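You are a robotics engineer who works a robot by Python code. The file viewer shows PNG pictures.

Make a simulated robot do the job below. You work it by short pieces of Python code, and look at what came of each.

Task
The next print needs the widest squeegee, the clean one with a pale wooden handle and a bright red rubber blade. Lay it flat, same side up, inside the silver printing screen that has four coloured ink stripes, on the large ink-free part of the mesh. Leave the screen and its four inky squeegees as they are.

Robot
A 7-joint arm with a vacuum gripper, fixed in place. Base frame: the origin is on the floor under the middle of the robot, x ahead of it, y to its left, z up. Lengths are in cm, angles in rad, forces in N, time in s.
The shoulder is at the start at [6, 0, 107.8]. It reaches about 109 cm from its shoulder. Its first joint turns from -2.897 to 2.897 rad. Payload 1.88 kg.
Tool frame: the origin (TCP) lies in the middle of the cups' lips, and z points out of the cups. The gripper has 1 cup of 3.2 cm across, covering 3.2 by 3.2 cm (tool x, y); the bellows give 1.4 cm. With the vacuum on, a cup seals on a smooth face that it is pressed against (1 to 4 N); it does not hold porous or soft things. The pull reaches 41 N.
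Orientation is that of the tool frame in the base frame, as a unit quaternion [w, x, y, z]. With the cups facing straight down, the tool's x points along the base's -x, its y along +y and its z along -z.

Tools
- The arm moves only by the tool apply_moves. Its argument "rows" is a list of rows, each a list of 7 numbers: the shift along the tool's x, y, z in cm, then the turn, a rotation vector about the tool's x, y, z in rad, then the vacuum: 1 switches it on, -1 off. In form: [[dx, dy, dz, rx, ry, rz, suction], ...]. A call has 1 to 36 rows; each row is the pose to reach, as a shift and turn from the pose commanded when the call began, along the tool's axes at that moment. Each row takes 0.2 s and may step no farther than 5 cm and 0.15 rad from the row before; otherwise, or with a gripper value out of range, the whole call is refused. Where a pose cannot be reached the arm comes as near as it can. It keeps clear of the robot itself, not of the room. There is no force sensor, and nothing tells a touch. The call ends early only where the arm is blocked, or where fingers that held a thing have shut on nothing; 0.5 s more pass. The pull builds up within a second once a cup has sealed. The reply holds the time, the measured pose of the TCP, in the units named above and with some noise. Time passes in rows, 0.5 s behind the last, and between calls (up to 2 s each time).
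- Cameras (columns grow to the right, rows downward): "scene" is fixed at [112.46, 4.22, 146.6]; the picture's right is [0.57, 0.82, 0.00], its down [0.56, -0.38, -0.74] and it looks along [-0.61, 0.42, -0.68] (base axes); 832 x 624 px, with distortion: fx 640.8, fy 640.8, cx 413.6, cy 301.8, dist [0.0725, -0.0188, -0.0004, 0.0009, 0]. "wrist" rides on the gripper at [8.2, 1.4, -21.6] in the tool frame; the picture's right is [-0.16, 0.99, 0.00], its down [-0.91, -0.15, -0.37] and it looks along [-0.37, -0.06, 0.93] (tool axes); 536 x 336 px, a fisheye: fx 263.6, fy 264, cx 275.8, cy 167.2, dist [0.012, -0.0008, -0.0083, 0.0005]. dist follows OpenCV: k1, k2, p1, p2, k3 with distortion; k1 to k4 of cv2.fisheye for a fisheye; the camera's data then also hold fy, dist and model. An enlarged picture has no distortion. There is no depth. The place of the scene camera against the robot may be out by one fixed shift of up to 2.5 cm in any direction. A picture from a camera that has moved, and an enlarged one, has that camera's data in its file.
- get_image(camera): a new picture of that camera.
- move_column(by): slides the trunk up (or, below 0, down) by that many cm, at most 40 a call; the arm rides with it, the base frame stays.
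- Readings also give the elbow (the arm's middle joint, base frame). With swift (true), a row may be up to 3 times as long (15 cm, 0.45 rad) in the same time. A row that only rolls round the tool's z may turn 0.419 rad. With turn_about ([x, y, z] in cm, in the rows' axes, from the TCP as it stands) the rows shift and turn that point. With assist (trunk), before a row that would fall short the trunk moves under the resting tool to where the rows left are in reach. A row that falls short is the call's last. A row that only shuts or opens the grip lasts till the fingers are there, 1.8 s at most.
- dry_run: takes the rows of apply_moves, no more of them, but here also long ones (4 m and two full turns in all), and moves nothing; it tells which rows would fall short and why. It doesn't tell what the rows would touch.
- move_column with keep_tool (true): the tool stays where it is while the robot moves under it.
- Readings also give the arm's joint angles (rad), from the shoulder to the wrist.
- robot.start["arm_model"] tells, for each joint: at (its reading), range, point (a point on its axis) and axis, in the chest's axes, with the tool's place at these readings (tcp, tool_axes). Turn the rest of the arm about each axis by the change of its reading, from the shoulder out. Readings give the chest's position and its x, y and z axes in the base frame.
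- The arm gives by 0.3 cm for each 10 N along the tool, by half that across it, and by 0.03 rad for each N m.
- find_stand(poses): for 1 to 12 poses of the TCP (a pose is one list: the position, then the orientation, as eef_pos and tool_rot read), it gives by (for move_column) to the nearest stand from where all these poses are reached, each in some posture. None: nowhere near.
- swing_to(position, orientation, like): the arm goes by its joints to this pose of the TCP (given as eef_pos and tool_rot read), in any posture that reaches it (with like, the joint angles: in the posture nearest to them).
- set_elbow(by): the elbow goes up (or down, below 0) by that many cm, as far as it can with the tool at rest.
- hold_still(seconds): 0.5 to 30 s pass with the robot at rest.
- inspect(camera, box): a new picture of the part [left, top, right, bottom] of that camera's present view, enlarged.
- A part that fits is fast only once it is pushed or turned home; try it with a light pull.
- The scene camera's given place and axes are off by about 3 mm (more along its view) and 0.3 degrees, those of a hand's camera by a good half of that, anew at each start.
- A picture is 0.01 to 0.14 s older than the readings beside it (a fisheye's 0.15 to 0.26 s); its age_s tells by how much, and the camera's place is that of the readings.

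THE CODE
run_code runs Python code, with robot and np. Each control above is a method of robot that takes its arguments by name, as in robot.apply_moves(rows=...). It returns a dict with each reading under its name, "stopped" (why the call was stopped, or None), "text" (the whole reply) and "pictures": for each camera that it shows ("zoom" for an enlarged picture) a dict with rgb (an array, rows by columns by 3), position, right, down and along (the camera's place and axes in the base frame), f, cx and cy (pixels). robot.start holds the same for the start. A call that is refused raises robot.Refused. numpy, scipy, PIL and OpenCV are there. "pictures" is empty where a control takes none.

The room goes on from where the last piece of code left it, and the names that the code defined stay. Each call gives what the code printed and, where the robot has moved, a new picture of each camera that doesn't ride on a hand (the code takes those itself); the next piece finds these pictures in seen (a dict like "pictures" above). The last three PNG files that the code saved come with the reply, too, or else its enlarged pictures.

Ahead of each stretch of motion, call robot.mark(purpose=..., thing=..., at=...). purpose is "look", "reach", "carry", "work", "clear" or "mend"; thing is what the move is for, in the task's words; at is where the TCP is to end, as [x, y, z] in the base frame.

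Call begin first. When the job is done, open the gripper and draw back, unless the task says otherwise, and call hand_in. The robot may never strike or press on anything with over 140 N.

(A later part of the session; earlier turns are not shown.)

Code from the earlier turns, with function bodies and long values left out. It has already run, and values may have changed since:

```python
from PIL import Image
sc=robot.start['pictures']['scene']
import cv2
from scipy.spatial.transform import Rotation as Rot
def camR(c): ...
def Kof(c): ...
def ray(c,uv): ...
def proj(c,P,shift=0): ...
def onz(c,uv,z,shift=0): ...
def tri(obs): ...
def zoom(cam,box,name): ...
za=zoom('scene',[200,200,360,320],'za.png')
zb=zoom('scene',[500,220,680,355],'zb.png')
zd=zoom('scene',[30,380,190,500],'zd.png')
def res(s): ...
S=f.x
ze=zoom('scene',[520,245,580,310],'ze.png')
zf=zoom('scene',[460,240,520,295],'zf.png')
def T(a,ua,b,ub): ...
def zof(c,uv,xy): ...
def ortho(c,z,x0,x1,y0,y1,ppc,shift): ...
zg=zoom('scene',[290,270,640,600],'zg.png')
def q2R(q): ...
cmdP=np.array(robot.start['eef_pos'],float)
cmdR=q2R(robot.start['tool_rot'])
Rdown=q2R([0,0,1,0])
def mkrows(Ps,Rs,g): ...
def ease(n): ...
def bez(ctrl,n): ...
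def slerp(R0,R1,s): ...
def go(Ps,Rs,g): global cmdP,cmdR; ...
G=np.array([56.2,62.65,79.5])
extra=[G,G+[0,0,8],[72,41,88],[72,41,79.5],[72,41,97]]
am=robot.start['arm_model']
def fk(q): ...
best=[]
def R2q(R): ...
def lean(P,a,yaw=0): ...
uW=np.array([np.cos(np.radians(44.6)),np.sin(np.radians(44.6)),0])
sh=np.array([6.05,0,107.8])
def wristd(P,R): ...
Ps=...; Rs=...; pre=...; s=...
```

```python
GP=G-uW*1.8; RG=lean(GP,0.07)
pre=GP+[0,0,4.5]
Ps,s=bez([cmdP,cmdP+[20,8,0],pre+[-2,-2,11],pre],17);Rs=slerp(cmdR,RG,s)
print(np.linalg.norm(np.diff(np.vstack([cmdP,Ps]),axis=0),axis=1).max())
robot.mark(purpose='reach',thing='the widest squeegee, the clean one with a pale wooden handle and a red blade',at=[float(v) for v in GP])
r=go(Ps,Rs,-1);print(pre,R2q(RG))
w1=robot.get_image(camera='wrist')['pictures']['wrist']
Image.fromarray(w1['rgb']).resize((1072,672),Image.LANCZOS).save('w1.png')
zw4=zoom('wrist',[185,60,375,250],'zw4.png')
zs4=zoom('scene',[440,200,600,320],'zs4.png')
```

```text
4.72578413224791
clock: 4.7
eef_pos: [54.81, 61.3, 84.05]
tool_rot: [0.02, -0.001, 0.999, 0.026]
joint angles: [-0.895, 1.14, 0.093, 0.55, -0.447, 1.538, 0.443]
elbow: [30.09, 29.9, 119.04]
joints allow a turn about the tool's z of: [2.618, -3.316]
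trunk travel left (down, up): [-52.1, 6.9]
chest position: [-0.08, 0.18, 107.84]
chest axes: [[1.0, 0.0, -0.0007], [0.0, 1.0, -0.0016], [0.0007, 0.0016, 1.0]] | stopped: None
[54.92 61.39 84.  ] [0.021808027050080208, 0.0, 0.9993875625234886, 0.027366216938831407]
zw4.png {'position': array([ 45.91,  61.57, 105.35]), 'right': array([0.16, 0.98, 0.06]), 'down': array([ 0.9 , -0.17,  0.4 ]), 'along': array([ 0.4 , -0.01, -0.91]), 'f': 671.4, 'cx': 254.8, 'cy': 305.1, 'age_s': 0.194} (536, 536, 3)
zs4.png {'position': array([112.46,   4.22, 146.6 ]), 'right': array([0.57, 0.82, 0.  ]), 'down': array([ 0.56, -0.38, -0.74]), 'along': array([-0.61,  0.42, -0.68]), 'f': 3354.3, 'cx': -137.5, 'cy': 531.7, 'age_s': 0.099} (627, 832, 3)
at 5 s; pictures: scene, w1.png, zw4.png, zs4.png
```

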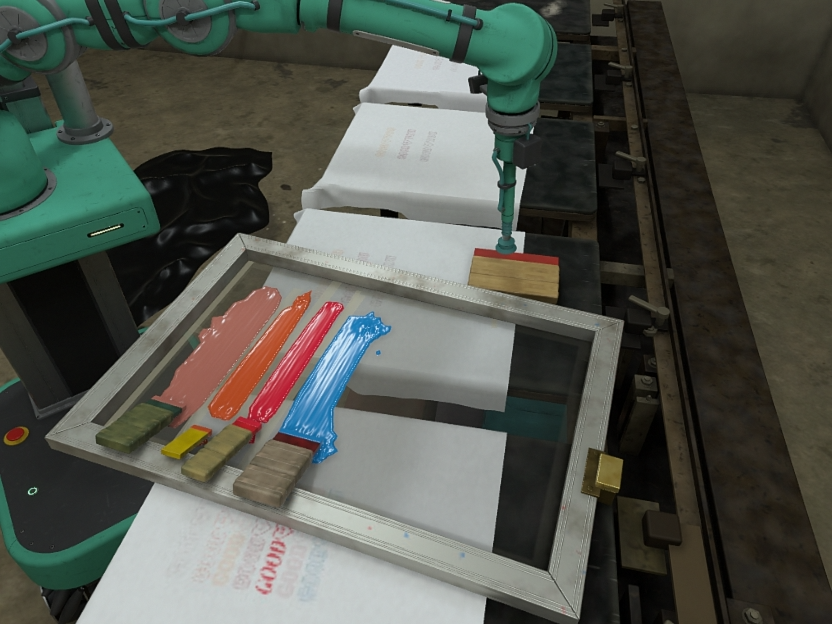

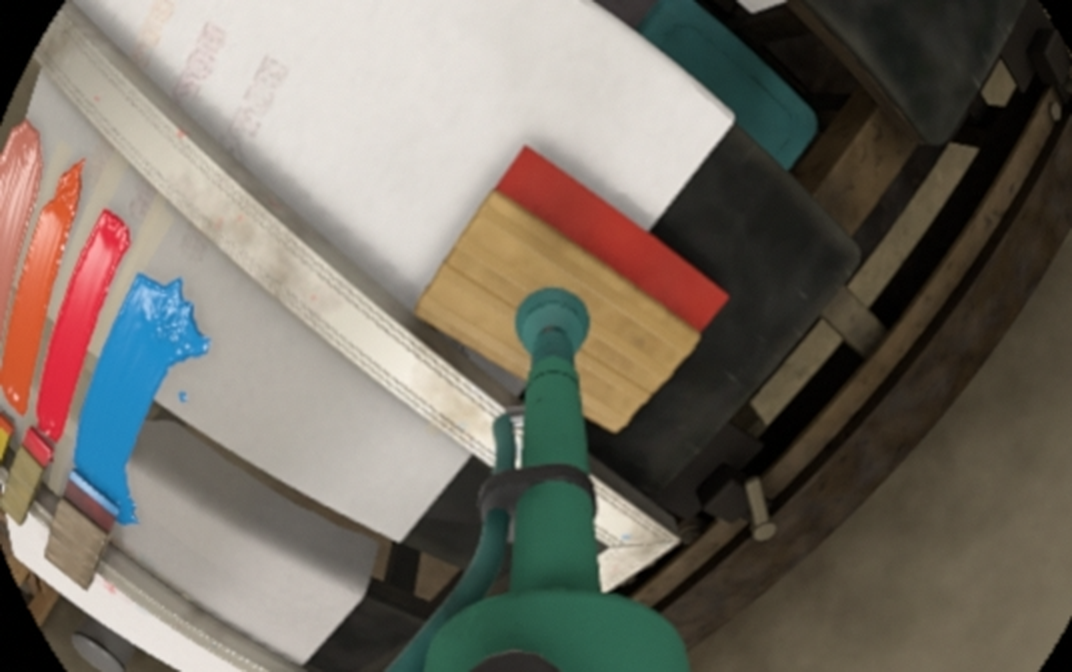

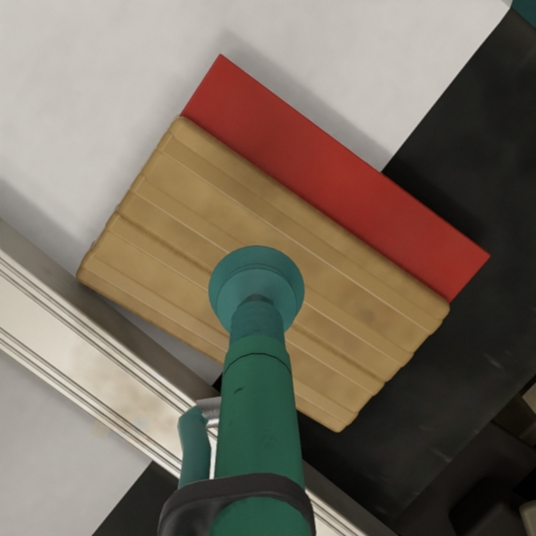

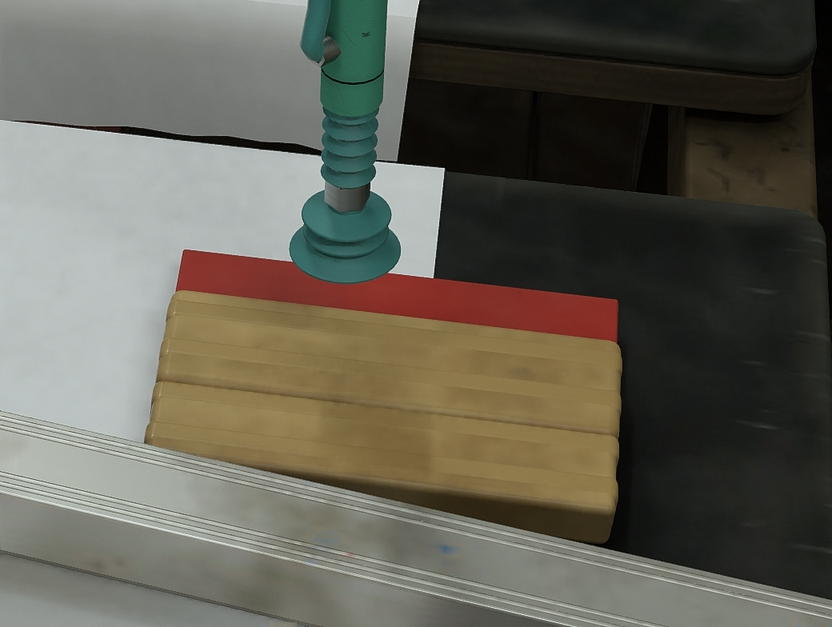

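```python
print('tcp in scene',proj(zs4,r['eef_pos'],S),'seen (345,248)','tcp in wrist',proj(zw4,r['eef_pos']),'seen (256.5,291)')
print('cup',T(zs4,(345,248),zw4,(256.5,291)))
print('knot',T(ze,(321,252),zw4,(368,317)))
print('bladeR',T(ze,(498,119.5),zw4,(490,256)))
print('bladeL',T(zf,(246,89),zw4,(220.5,54)))
for n,uv in dict(hfL=(182,117),hfR=(449,305),seamL=(117,213),seamR=(386,381),endL=(78,275),endR=(339,432)).items(): print(n,onz(zw4,uv,79.4))
im=zw4['rgb'].copy()
for a in np.linspace(0,2*np.pi,60):
    p=proj(zw4,GP+[-0.1,-0.1,0]+1.6*np.array([np.cos(a),np.sin(a),0]));cv2.circle(im,(int(p[0]),int(p[1])),1,(0,0,255),-1)
Image.fromarray(im).resize((1072,1072),Image.LANCZOS).save('chk.png')
```

```text
tcp in scene [340.88 236.76] seen (345,248) tcp in wrist [253.06 291.33] seen (256.5,291)
cup (array([54.96, 61.4 , 83.68]), np.float64(0.018312567718522438))
knot (array([58.8 , 65.85, 79.42]), np.float64(0.07625630331513707))
bladeR (array([57.3 , 71.47, 78.7 ]), np.float64(0.06145146910517595))
bladeL (array([47.41, 61.63, 78.72]), np.float64(0.020113341897422112))
hfL [49.29 59.79 79.4 ]
hfR [58.97 69.44 79.4 ]
seamL [52.45 56.52 79.4 ]
seamR [62.19 66.42 79.4 ]
endL [54.7  54.34 79.4 ]
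endR [64.48 64.01 79.4 ]
at 5 s; pictures: chk.png
```

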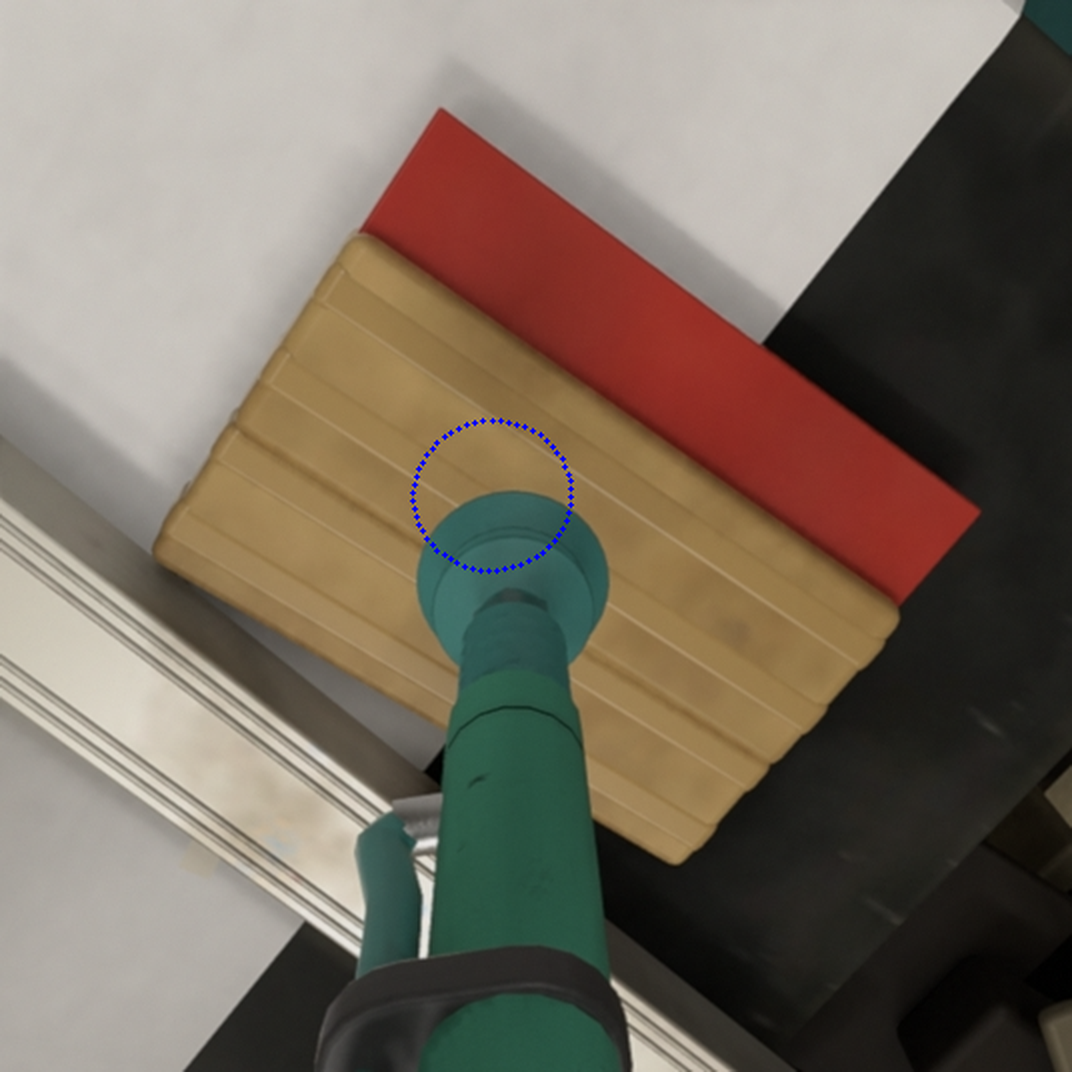

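```python
GP2=np.array([54.53,61.78,79.1])
Ps,s=bez([cmdP,[54.53,61.78,82.5],[54.53,61.78,81],GP2],6)
Ps=list(Ps)+[GP2]*2
robot.mark(purpose='reach',thing='the widest squeegee, the clean one with a pale wooden handle and a red blade',at=[float(v) for v in GP2])
r=go(Ps,[RG]*8,[-1,-1,-1,1,1,1,1,1])
zw5=zoom('wrist',[185,60,375,250],'zw5.png')
zs5=zoom('scene',[440,200,600,320],'zs5.png')
```

```text
clock: 6.3
eef_pos: [54.47, 61.71, 79.82]
tool_rot: [0.021, -0.001, 0.999, 0.028]
joint angles: [-0.902, 1.175, 0.126, 0.546, -0.415, 1.452, 0.482]
elbow: [29.64, 30.21, 116.89]
joints allow a turn about the tool's z of: [2.618, -3.491]
trunk travel left (down, up): [-52.1, 6.9]
chest position: [-0.11, 0.06, 107.8]
chest axes: [[1.0, 0.0, 0.0007], [0.0, 1.0, -0.0002], [-0.0007, 0.0002, 1.0]] | stopped: None
zw5.png {'position': array([ 45.29,  61.81, 101.15]), 'right': array([0.16, 0.98, 0.06]), 'down': array([ 0.9 , -0.17,  0.4 ]), 'along': array([ 0.41, -0.01, -0.91]), 'f': 671.4, 'cx': 254.8, 'cy': 305.1, 'age_s': 0.183} (536, 536, 3)
zs5.png {'position': array([112.46,   4.22, 146.6 ]), 'right': array([0.57, 0.82, 0.  ]), 'down': array([ 0.56, -0.38, -0.74]), 'along': array([-0.61,  0.42, -0.68]), 'f': 3354.3, 'cx': -137.5, 'cy': 531.7, 'age_s': 0.088} (627, 832, 3)
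at 6 s; pictures: scene, zw5.png, zs5.png
```

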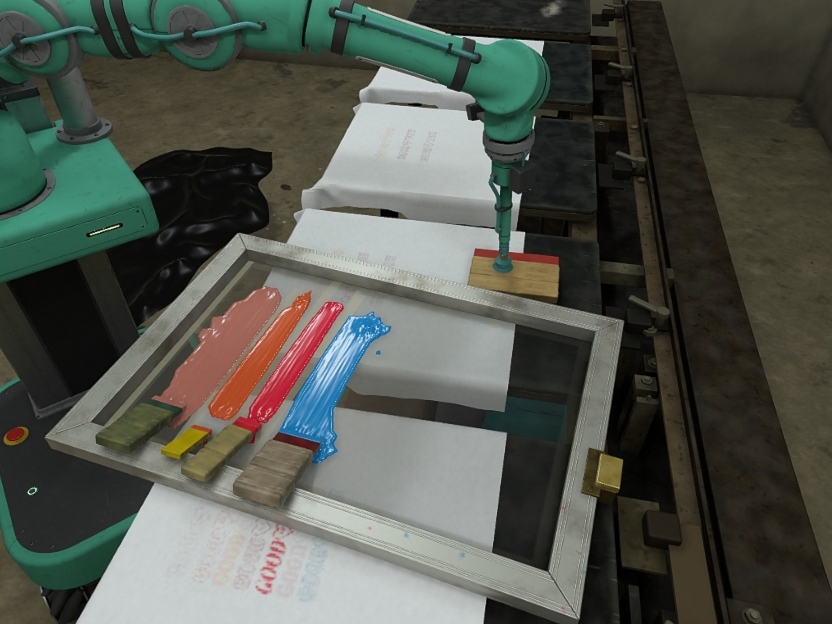

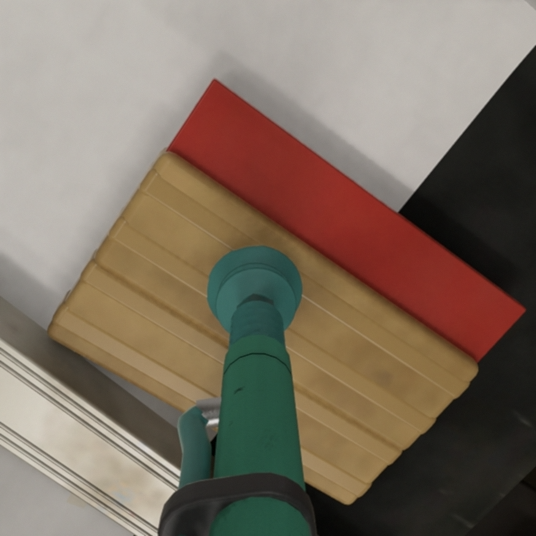

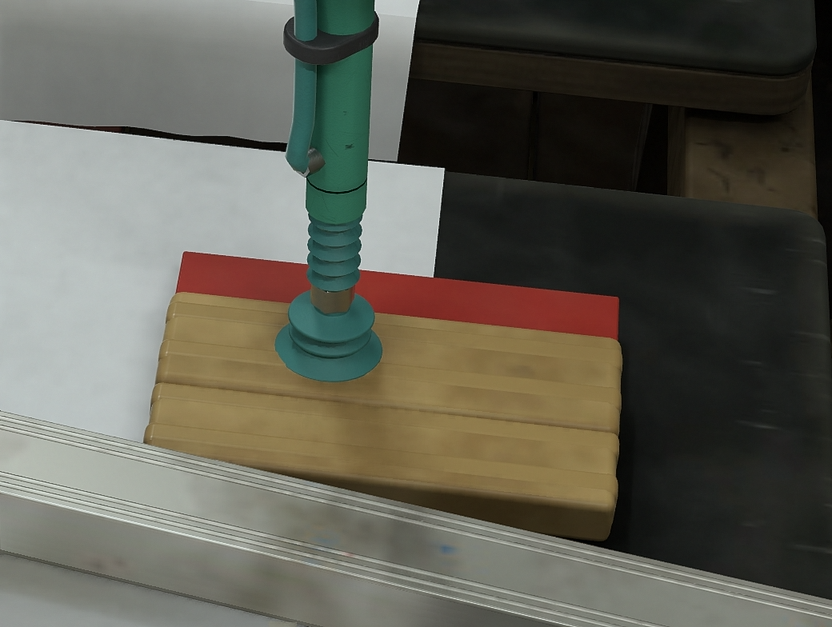

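```python
U=np.array([0.809,0.587,0]);V=np.array([0.587,-0.809,0]);O=np.array([27.55,29.11,0])
Cplace=O+42.5*U+17*V
PL=Cplace-1.7*U-0.2*V;PL[2]=80.1
print(Cplace,PL)
robot.mark(purpose='carry',thing='the widest squeegee, to the ink-free part of the mesh',at=[float(v) for v in PL])
up=GP2+[-0.2,-0.2,7.4]
Ps,s=bez([cmdP,up],7)
r=go(Ps,[RG]*7,1)
zw6=zoom('wrist',[185,60,375,250],'zw6.png')
zs6=zoom('scene',[440,180,600,300],'zs6.png')
```

```text
[71.91 40.3   0.  ] [70.42 39.47 80.1 ]
clock: 8.8
eef_pos: [54.18, 61.44, 86.7]
tool_rot: [0.021, -0.001, 0.999, 0.029]
joint angles: [-0.902, 1.112, 0.08, 0.562, -0.459, 1.567, 0.438]
elbow: [29.17, 29.46, 120.22]
joints allow a turn about the tool's z of: [2.618, -3.316]
trunk travel left (down, up): [-52.1, 6.9]
chest position: [-0.09, 0.07, 107.79]
chest axes: [[1.0, 0.0, 0.0005], [0.0, 1.0, -0.0004], [-0.0005, 0.0004, 1.0]] | stopped: None
zw6.png {'position': array([ 45.13,  61.48, 107.88]), 'right': array([0.16, 0.98, 0.06]), 'down': array([ 0.9 , -0.18,  0.4 ]), 'along': array([ 0.41, -0.01, -0.91]), 'f': 671.4, 'cx': 254.8, 'cy': 305.1, 'age_s': 0.177} (536, 536, 3)
zs6.png {'position': array([112.46,   4.22, 146.6 ]), 'right': array([0.57, 0.82, 0.  ]), 'down': array([ 0.56, -0.38, -0.74]), 'along': array([-0.61,  0.42, -0.68]), 'f': 3357.3, 'cx': -138.0, 'cy': 636.4, 'age_s': 0.115} (627, 832, 3)
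at 9 s; pictures: scene, zw6.png, zs6.png
```

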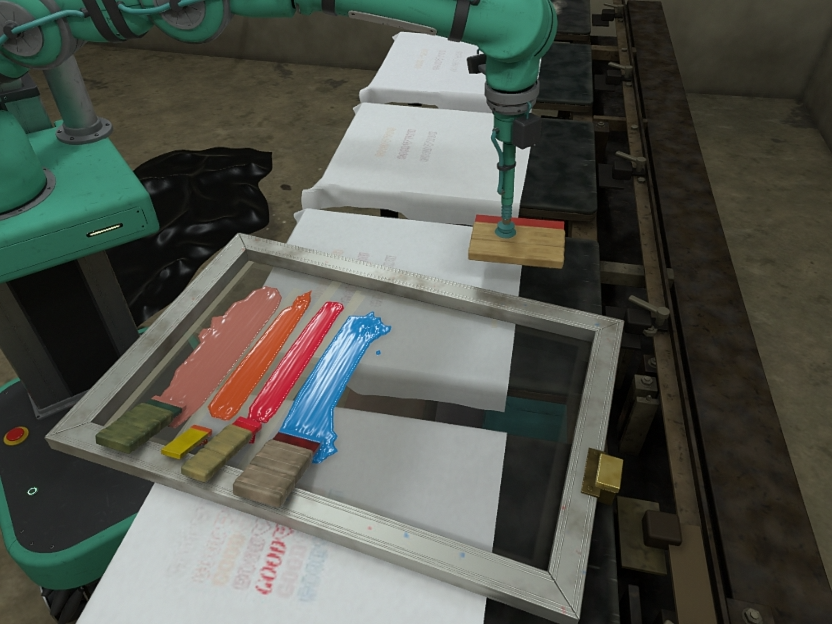

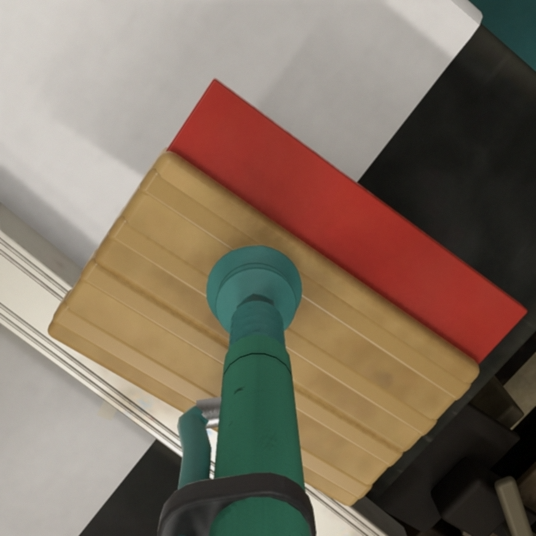

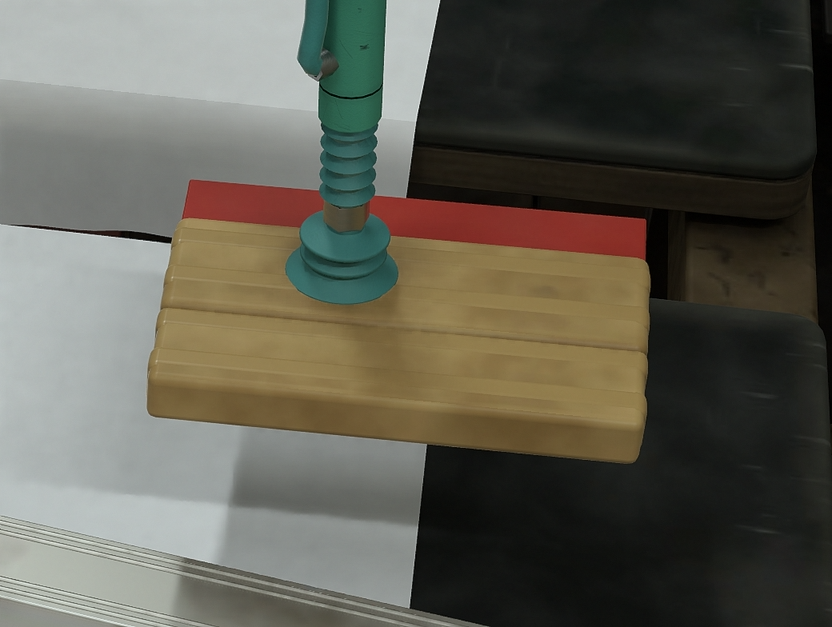

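```python
bL,e1=T(zs6,(189.5,180),zw6,(214,79));bR,e2=T(zs6,(646,219.5),zw6,(527,312));eL,e3=T(zs6,(151,376),zw6,(51,329));eR,e4=T(zs6,(642,420),zw6,(351,504))
print(bL,bR,eL,eR,e1,e2,e3,e4)
d=bR-bL;print('yaw',np.degrees(np.arctan2(d[1],d[0])),'tilt',d[2]/np.linalg.norm(d))
print('drop',T(zg,(251,159),w1,(182.5/2-0.25,397/2-0.25)))
print('orange',T(za,(580,471),w1,(84/2-0.25,158/2-0.25)))
print('blue tip',T(zg,(275,110),w1,(210/2-0.25,339/2-0.25)))
```

```text
[47.24 61.36 85.53] [57.2  71.17 85.89] [54.59 54.02 85.84] [64.45 63.76 86.25] 0.08509731986811943 0.007135023858969158 0.08228822712300772 0.051292988244541066
yaw 44.58121803872056 tilt 0.026382196937431362
drop (array([57.86, 35.5 , 77.98]), np.float64(0.11445073612046863))
orange (array([40.39, 34.07, 78.05]), np.float64(0.18168784325757753))
blue tip (array([54.35, 39.88, 77.81]), np.float64(0.15598767732545457))
at 9 s; pictures: none, as the robot has not moved
```

```python
ax=np.cross(uW,[0,0,1])
RP=Rot.from_rotvec([0,0,np.radians(36-44.6)])*Rot.from_rotvec(-0.026*ax)*RG
PL[2]=79.7
top=PL.copy();top[2]=87.0
Ps,s=bez([cmdP,cmdP+0.6*(top-cmdP),top+[0,0,0.5],top-[0,0,1],PL],16)
Rs=slerp(cmdR,RP,np.clip(s/0.85,0,1))
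for P,R in zip(Ps,Rs): print(P,round((P-O)@V,1),round(wristd(P,R),1))
t=robot.dry_run(rows=mkrows(Ps,Rs,1))['text'];print(t,RP.apply([0,0,1]))
assert 'every row' in t and all(P[2]>85 for P in Ps if (P-O)@V<9)
robot.mark(purpose='carry',thing='the widest squeegee, to the ink-free part of the mesh',at=[float(v) for v in PL])
r=go(Ps,Rs,1)
zw7=zoom('wrist',[185,60,375,250],'zw7.png')
zs7=zoom('scene',[380,320,560,455],'zs7.png')
```

```text
[54.51 61.33 86.51] -10.2 76.6
[55.05 60.59 86.52] -9.3 76.4
[55.92 59.39 86.55] -7.8 76.1
[57.1  57.77 86.6 ] -5.8 75.7
[58.53 55.8  86.66] -3.4 75.3
[60.17 53.56 86.72] -0.6 74.9
[61.94 51.12 86.77] 2.4 74.6
[63.79 48.58 86.8 ] 5.5 74.4
[65.63 46.04 86.74] 8.7 74.3
[67.4  43.61 86.5 ] 11.7 74.4
[68.99 41.43 85.86] 14.4 74.5
[70.07 39.95 84.33] 16.2 74.5
[70.37 39.53 82.41] 16.7 74.4
[70.42 39.47 80.92] 16.8 74.3
[70.42 39.47 80.01] 16.8 74.3
[70.42 39.47 79.7 ] 16.8 74.2
every row is in reach [ 0.03  0.03 -1.  ]
clock: 12.3
eef_pos: [70.49, 39.27, 80.16]
tool_rot: [0.016, 0.073, 0.997, 0.019]
joint angles: [-0.543, 1.028, 0.208, 0.705, -0.37, 1.361, 0.297]
elbow: [37.8, 18.95, 120.65]
joints allow a turn about the tool's z of: [2.618, -3.316]
trunk travel left (down, up): [-52.1, 6.9]
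chest position: [-0.12, 0.05, 107.81]
chest axes: [[1.0, -0.0001, 0.0007], [0.0001, 1.0, -0.0002], [-0.0007, 0.0002, 1.0]] | stopped: None
zw7.png {'position': array([ 61.71,  41.2 , 101.58]), 'right': array([0.31, 0.95, 0.05]), 'down': array([ 0.87, -0.3 ,  0.39]), 'along': array([ 0.39, -0.08, -0.92]), 'f': 671.4, 'cx': 254.8, 'cy': 305.1, 'age_s': 0.201} (536, 536, 3)
zs7.png {'position': array([112.46,   4.22, 146.6 ]), 'right': array([0.57, 0.82, 0.  ]), 'down': array([ 0.56, -0.38, -0.74]), 'along': array([-0.61,  0.42, -0.68]), 'f': 2973.2, 'cx': 155.7, 'cy': -82.6, 'age_s': 0.072} (627, 832, 3)
at 12 s; pictures: scene, zw7.png, zs7.png
```

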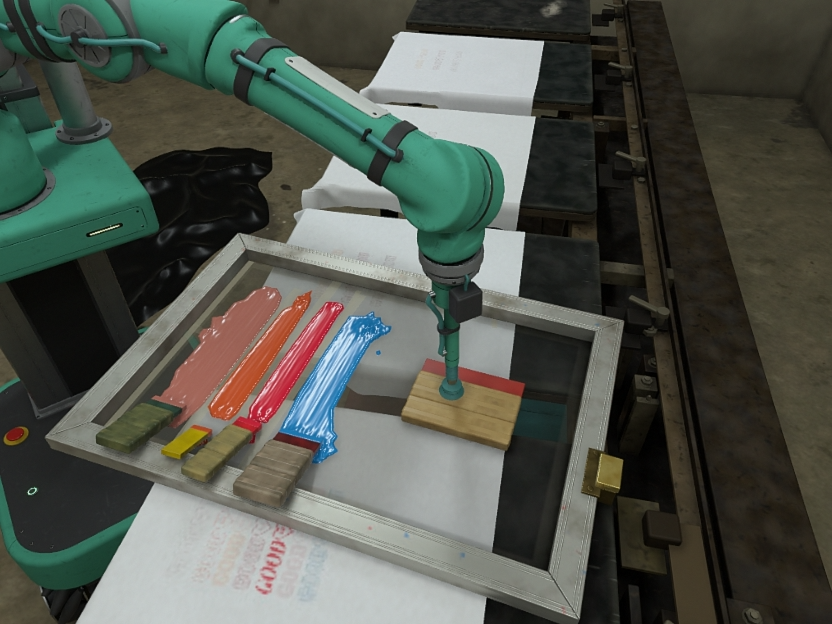

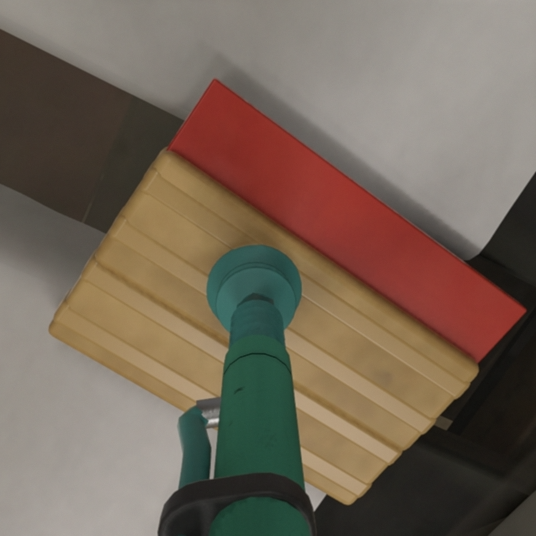

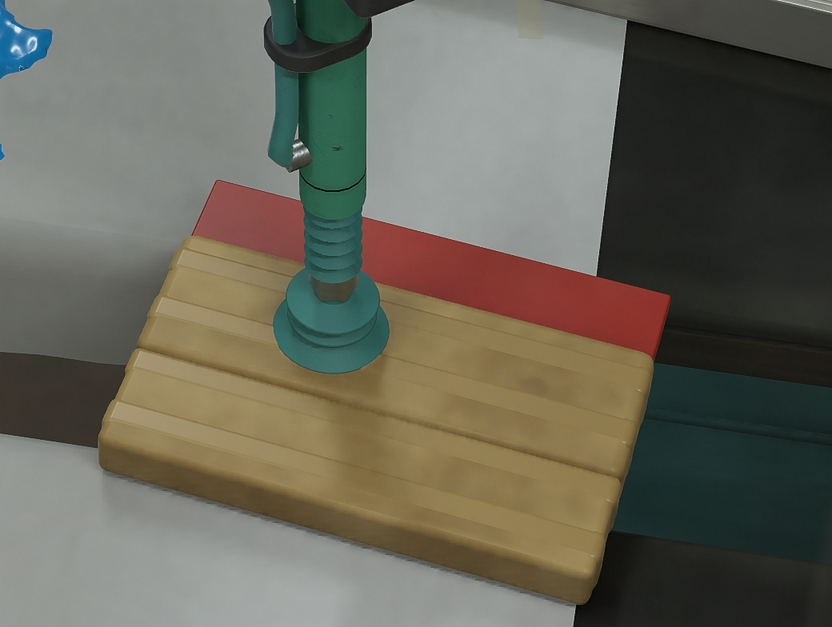

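```python
end=np.array([63.5,35.5,98.0])
Ps,s=bez([cmdP,cmdP+[0,0,9],end],9)
Ps=[cmdP.copy()]*3+list(Ps)
t=robot.dry_run(rows=mkrows(Ps,[RP]*12,-1))['text'];print(t);assert 'every row' in t
robot.mark(purpose='clear',thing='the widest squeegee',at=[float(v) for v in end])
r=go(Ps,[RP]*12,-1)
zw8=zoom('wrist',[175,70,395,290],'zw8.png')
zs8=zoom('scene',[380,320,560,455],'zs8.png')
s8=robot.get_image(camera='scene')['pictures']['scene']
Image.fromarray(np.clip(np.abs(s8['rgb'].astype(int)-sc['rgb'].astype(int))*3,0,255).astype(np.uint8)).save('diff.png')
```

```text
every row is in reach
clock: 16.1
eef_pos: [63.6, 35.36, 98.13]
tool_rot: [0.016, 0.073, 0.997, 0.019]
joint angles: [-0.543, 0.581, 0.237, 1.021, -0.419, 1.491, 0.251]
elbow: [30.04, 14.39, 135.28]
joints allow a turn about the tool's z of: [2.793, -3.142]
trunk travel left (down, up): [-52.1, 6.9]
chest position: [0.1, 0.11, 107.76]
chest axes: [[1.0, 0.0, -0.0007], [0.0, 1.0, -0.001], [0.0007, 0.001, 1.0]] | stopped: None
zw8.png {'position': array([ 54.93,  37.04, 119.56]), 'right': array([0.3 , 0.95, 0.04]), 'down': array([ 0.87, -0.3 ,  0.39]), 'along': array([ 0.39, -0.08, -0.92]), 'f': 558.6, 'cx': 242.4, 'cy': 232.6, 'age_s': 0.192} (536, 536, 3)
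zs8.png {'position': array([112.46,   4.22, 146.6 ]), 'right': array([0.57, 0.82, 0.  ]), 'down': array([ 0.56, -0.38, -0.74]), 'along': array([-0.61,  0.42, -0.68]), 'f': 2973.2, 'cx': 155.7, 'cy': -82.6, 'age_s': 0.063} (627, 832, 3)
at 16 s; pictures: scene, zw8.png, zs8.png, diff.png
```

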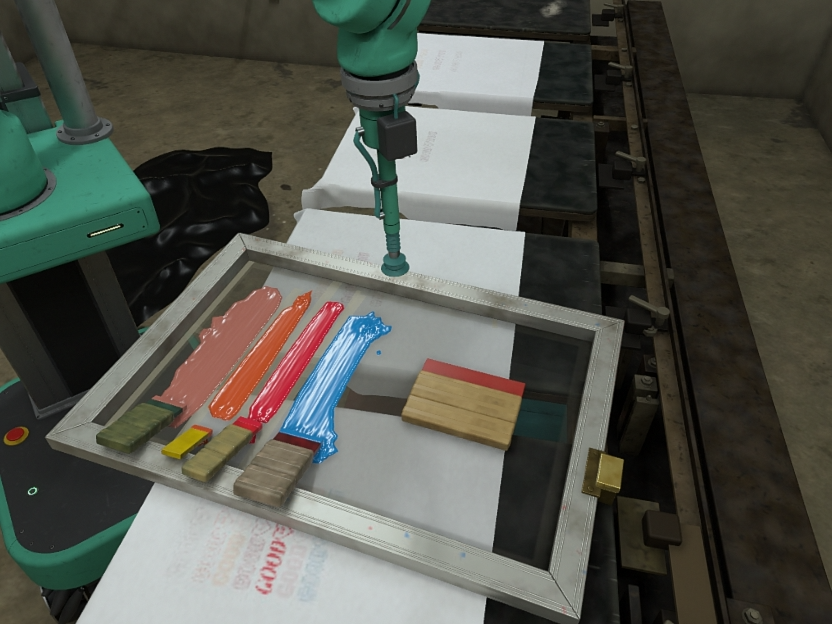

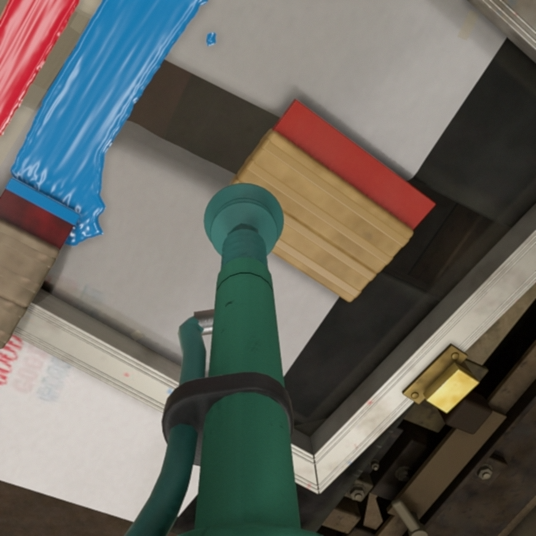

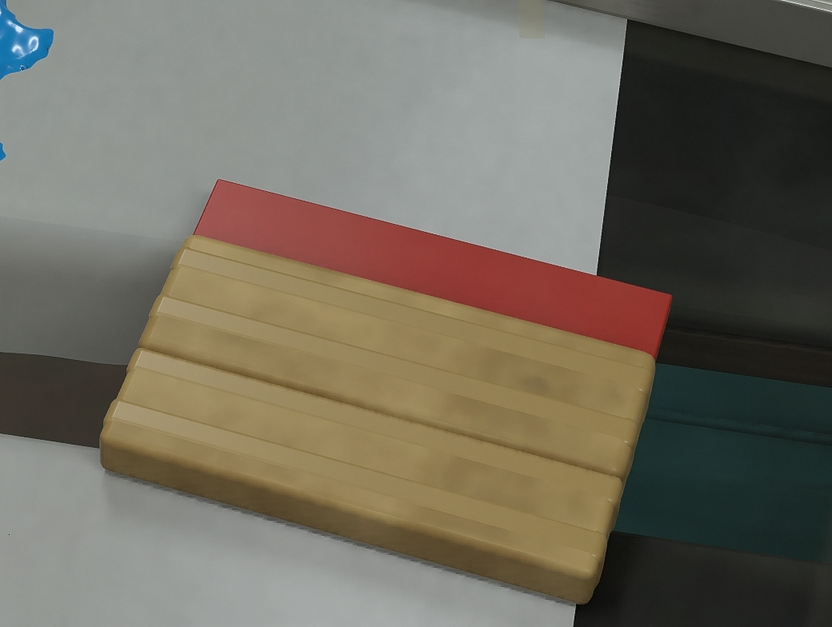

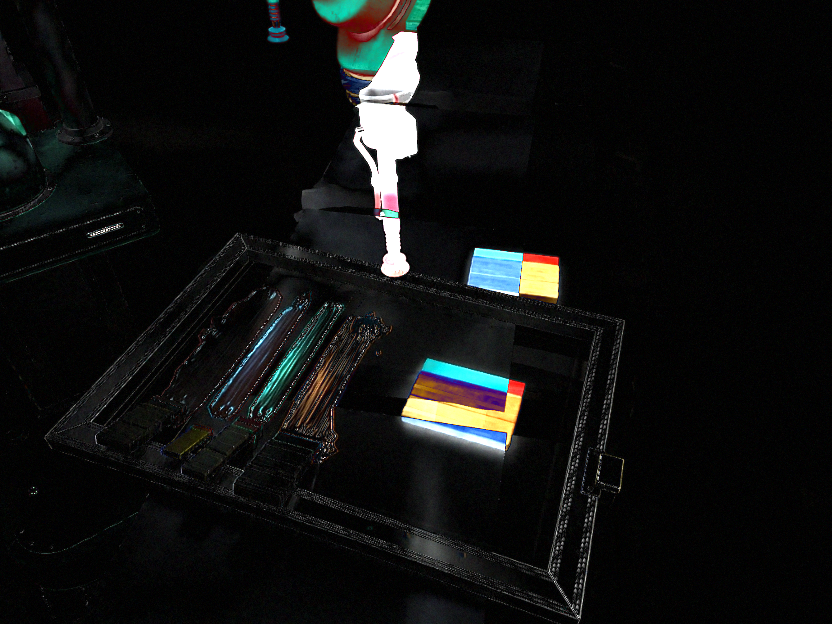

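```python
for n,(a,b) in dict(bL=((218,179.5),(296,99)),bR=((671.5,295),(436,205)),eR=((594,570),(349,301))).items():
    P,e=T(zs8,a,zw8,b);print(n,P,round(e,2),'u,v',round((P-O)@U,1),round((P-O)@V,1))
def shiftpx(old,box,roi):
    new=robot.inspect(camera='scene',box=box)['pictures']['zoom']
    x0,y0,x1,y1=roi;m=14
    res=cv2.matchTemplate(new['rgb'][y0-m:y1+m,x0-m:x1+m],old['rgb'][y0:y1,x0:x1],cv2.TM_CCOEFF_NORMED)
    _,v,_,l=cv2.minMaxLoc(res);c=np.array([(x0+x1)/2,(y0+y1)/2]);d=np.array(l)-m
    return d,round(v,2),onz(old,c+d,80,S)-onz(old,c,80,S)
print(shiftpx(za,[200,200,360,320],(170,160,300,280)))
print(shiftpx(zb,[500,220,680,355],(420,450,580,560)))
print(shiftpx(zd,[30,380,190,500],(80,200,320,350)))
print(shiftpx(zd,[30,380,190,500],(340,110,800,410)))
```

```text
bL [63.37 40.26 78.71] 0.0 u,v 35.5 12.0
bR [74.7  48.48 78.89] 0.1 u,v 49.5 12.0
eR [80.8  40.02 79.19] 0.05 u,v 49.5 22.4
(array([2, 0]), 0.99, array([0.04, 0.05, 0.  ]))
(array([2, 0]), 0.98, array([0.04, 0.05, 0.  ]))
(array([2, 0]), 0.99, array([0.03, 0.04, 0.  ]))
(array([2, 0]), 0.99, array([0.03, 0.04, 0.  ]))
at 16 s; pictures: 104_zoom.png, 105_zoom.png, 106_zoom.png
```

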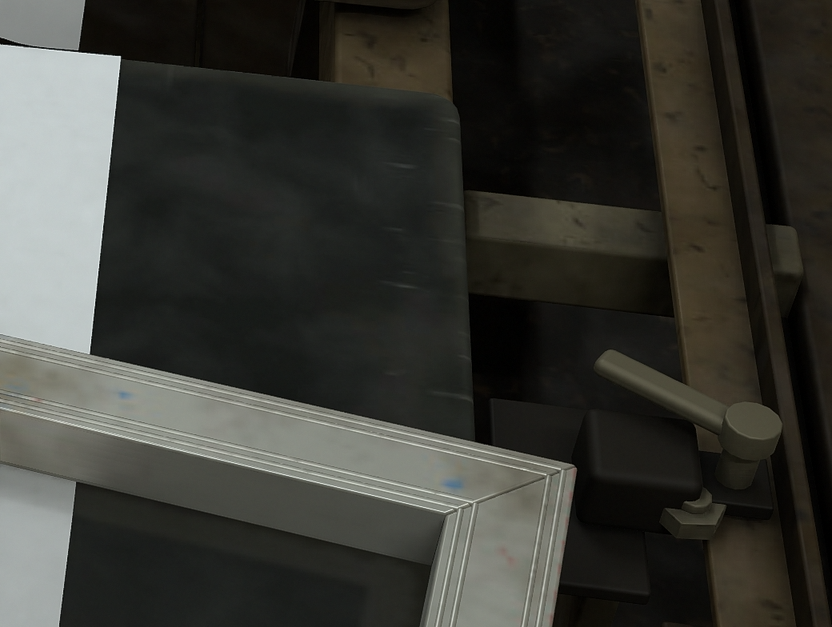

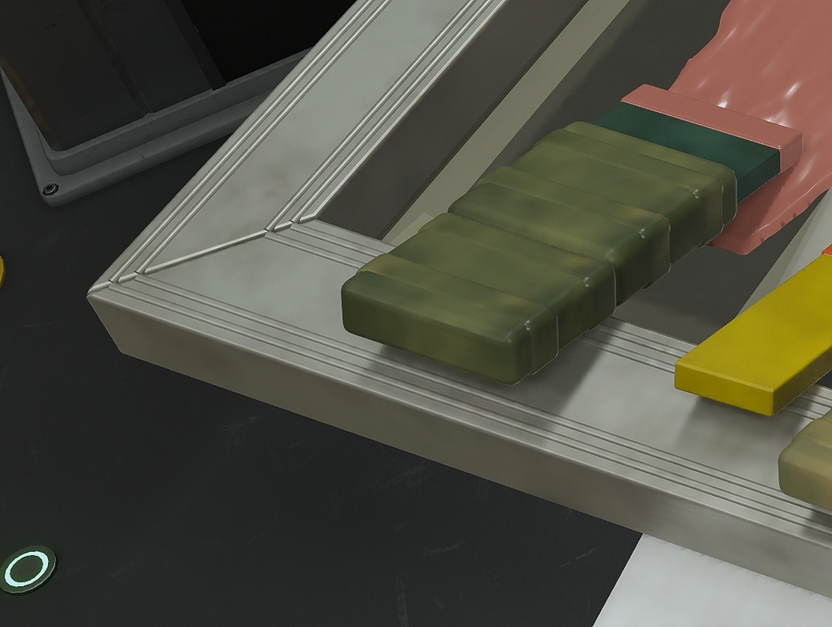

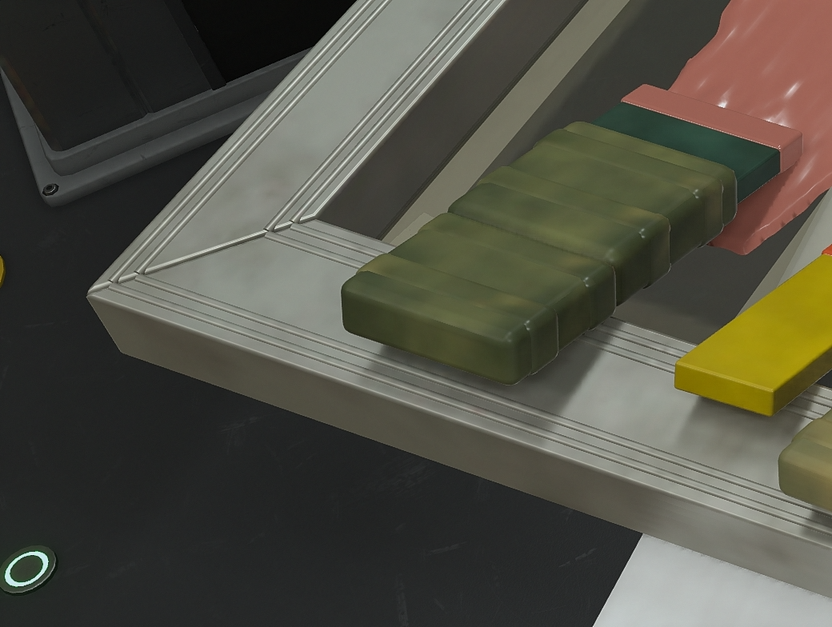

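Request:
hand_in()

```text
Handed in.
```

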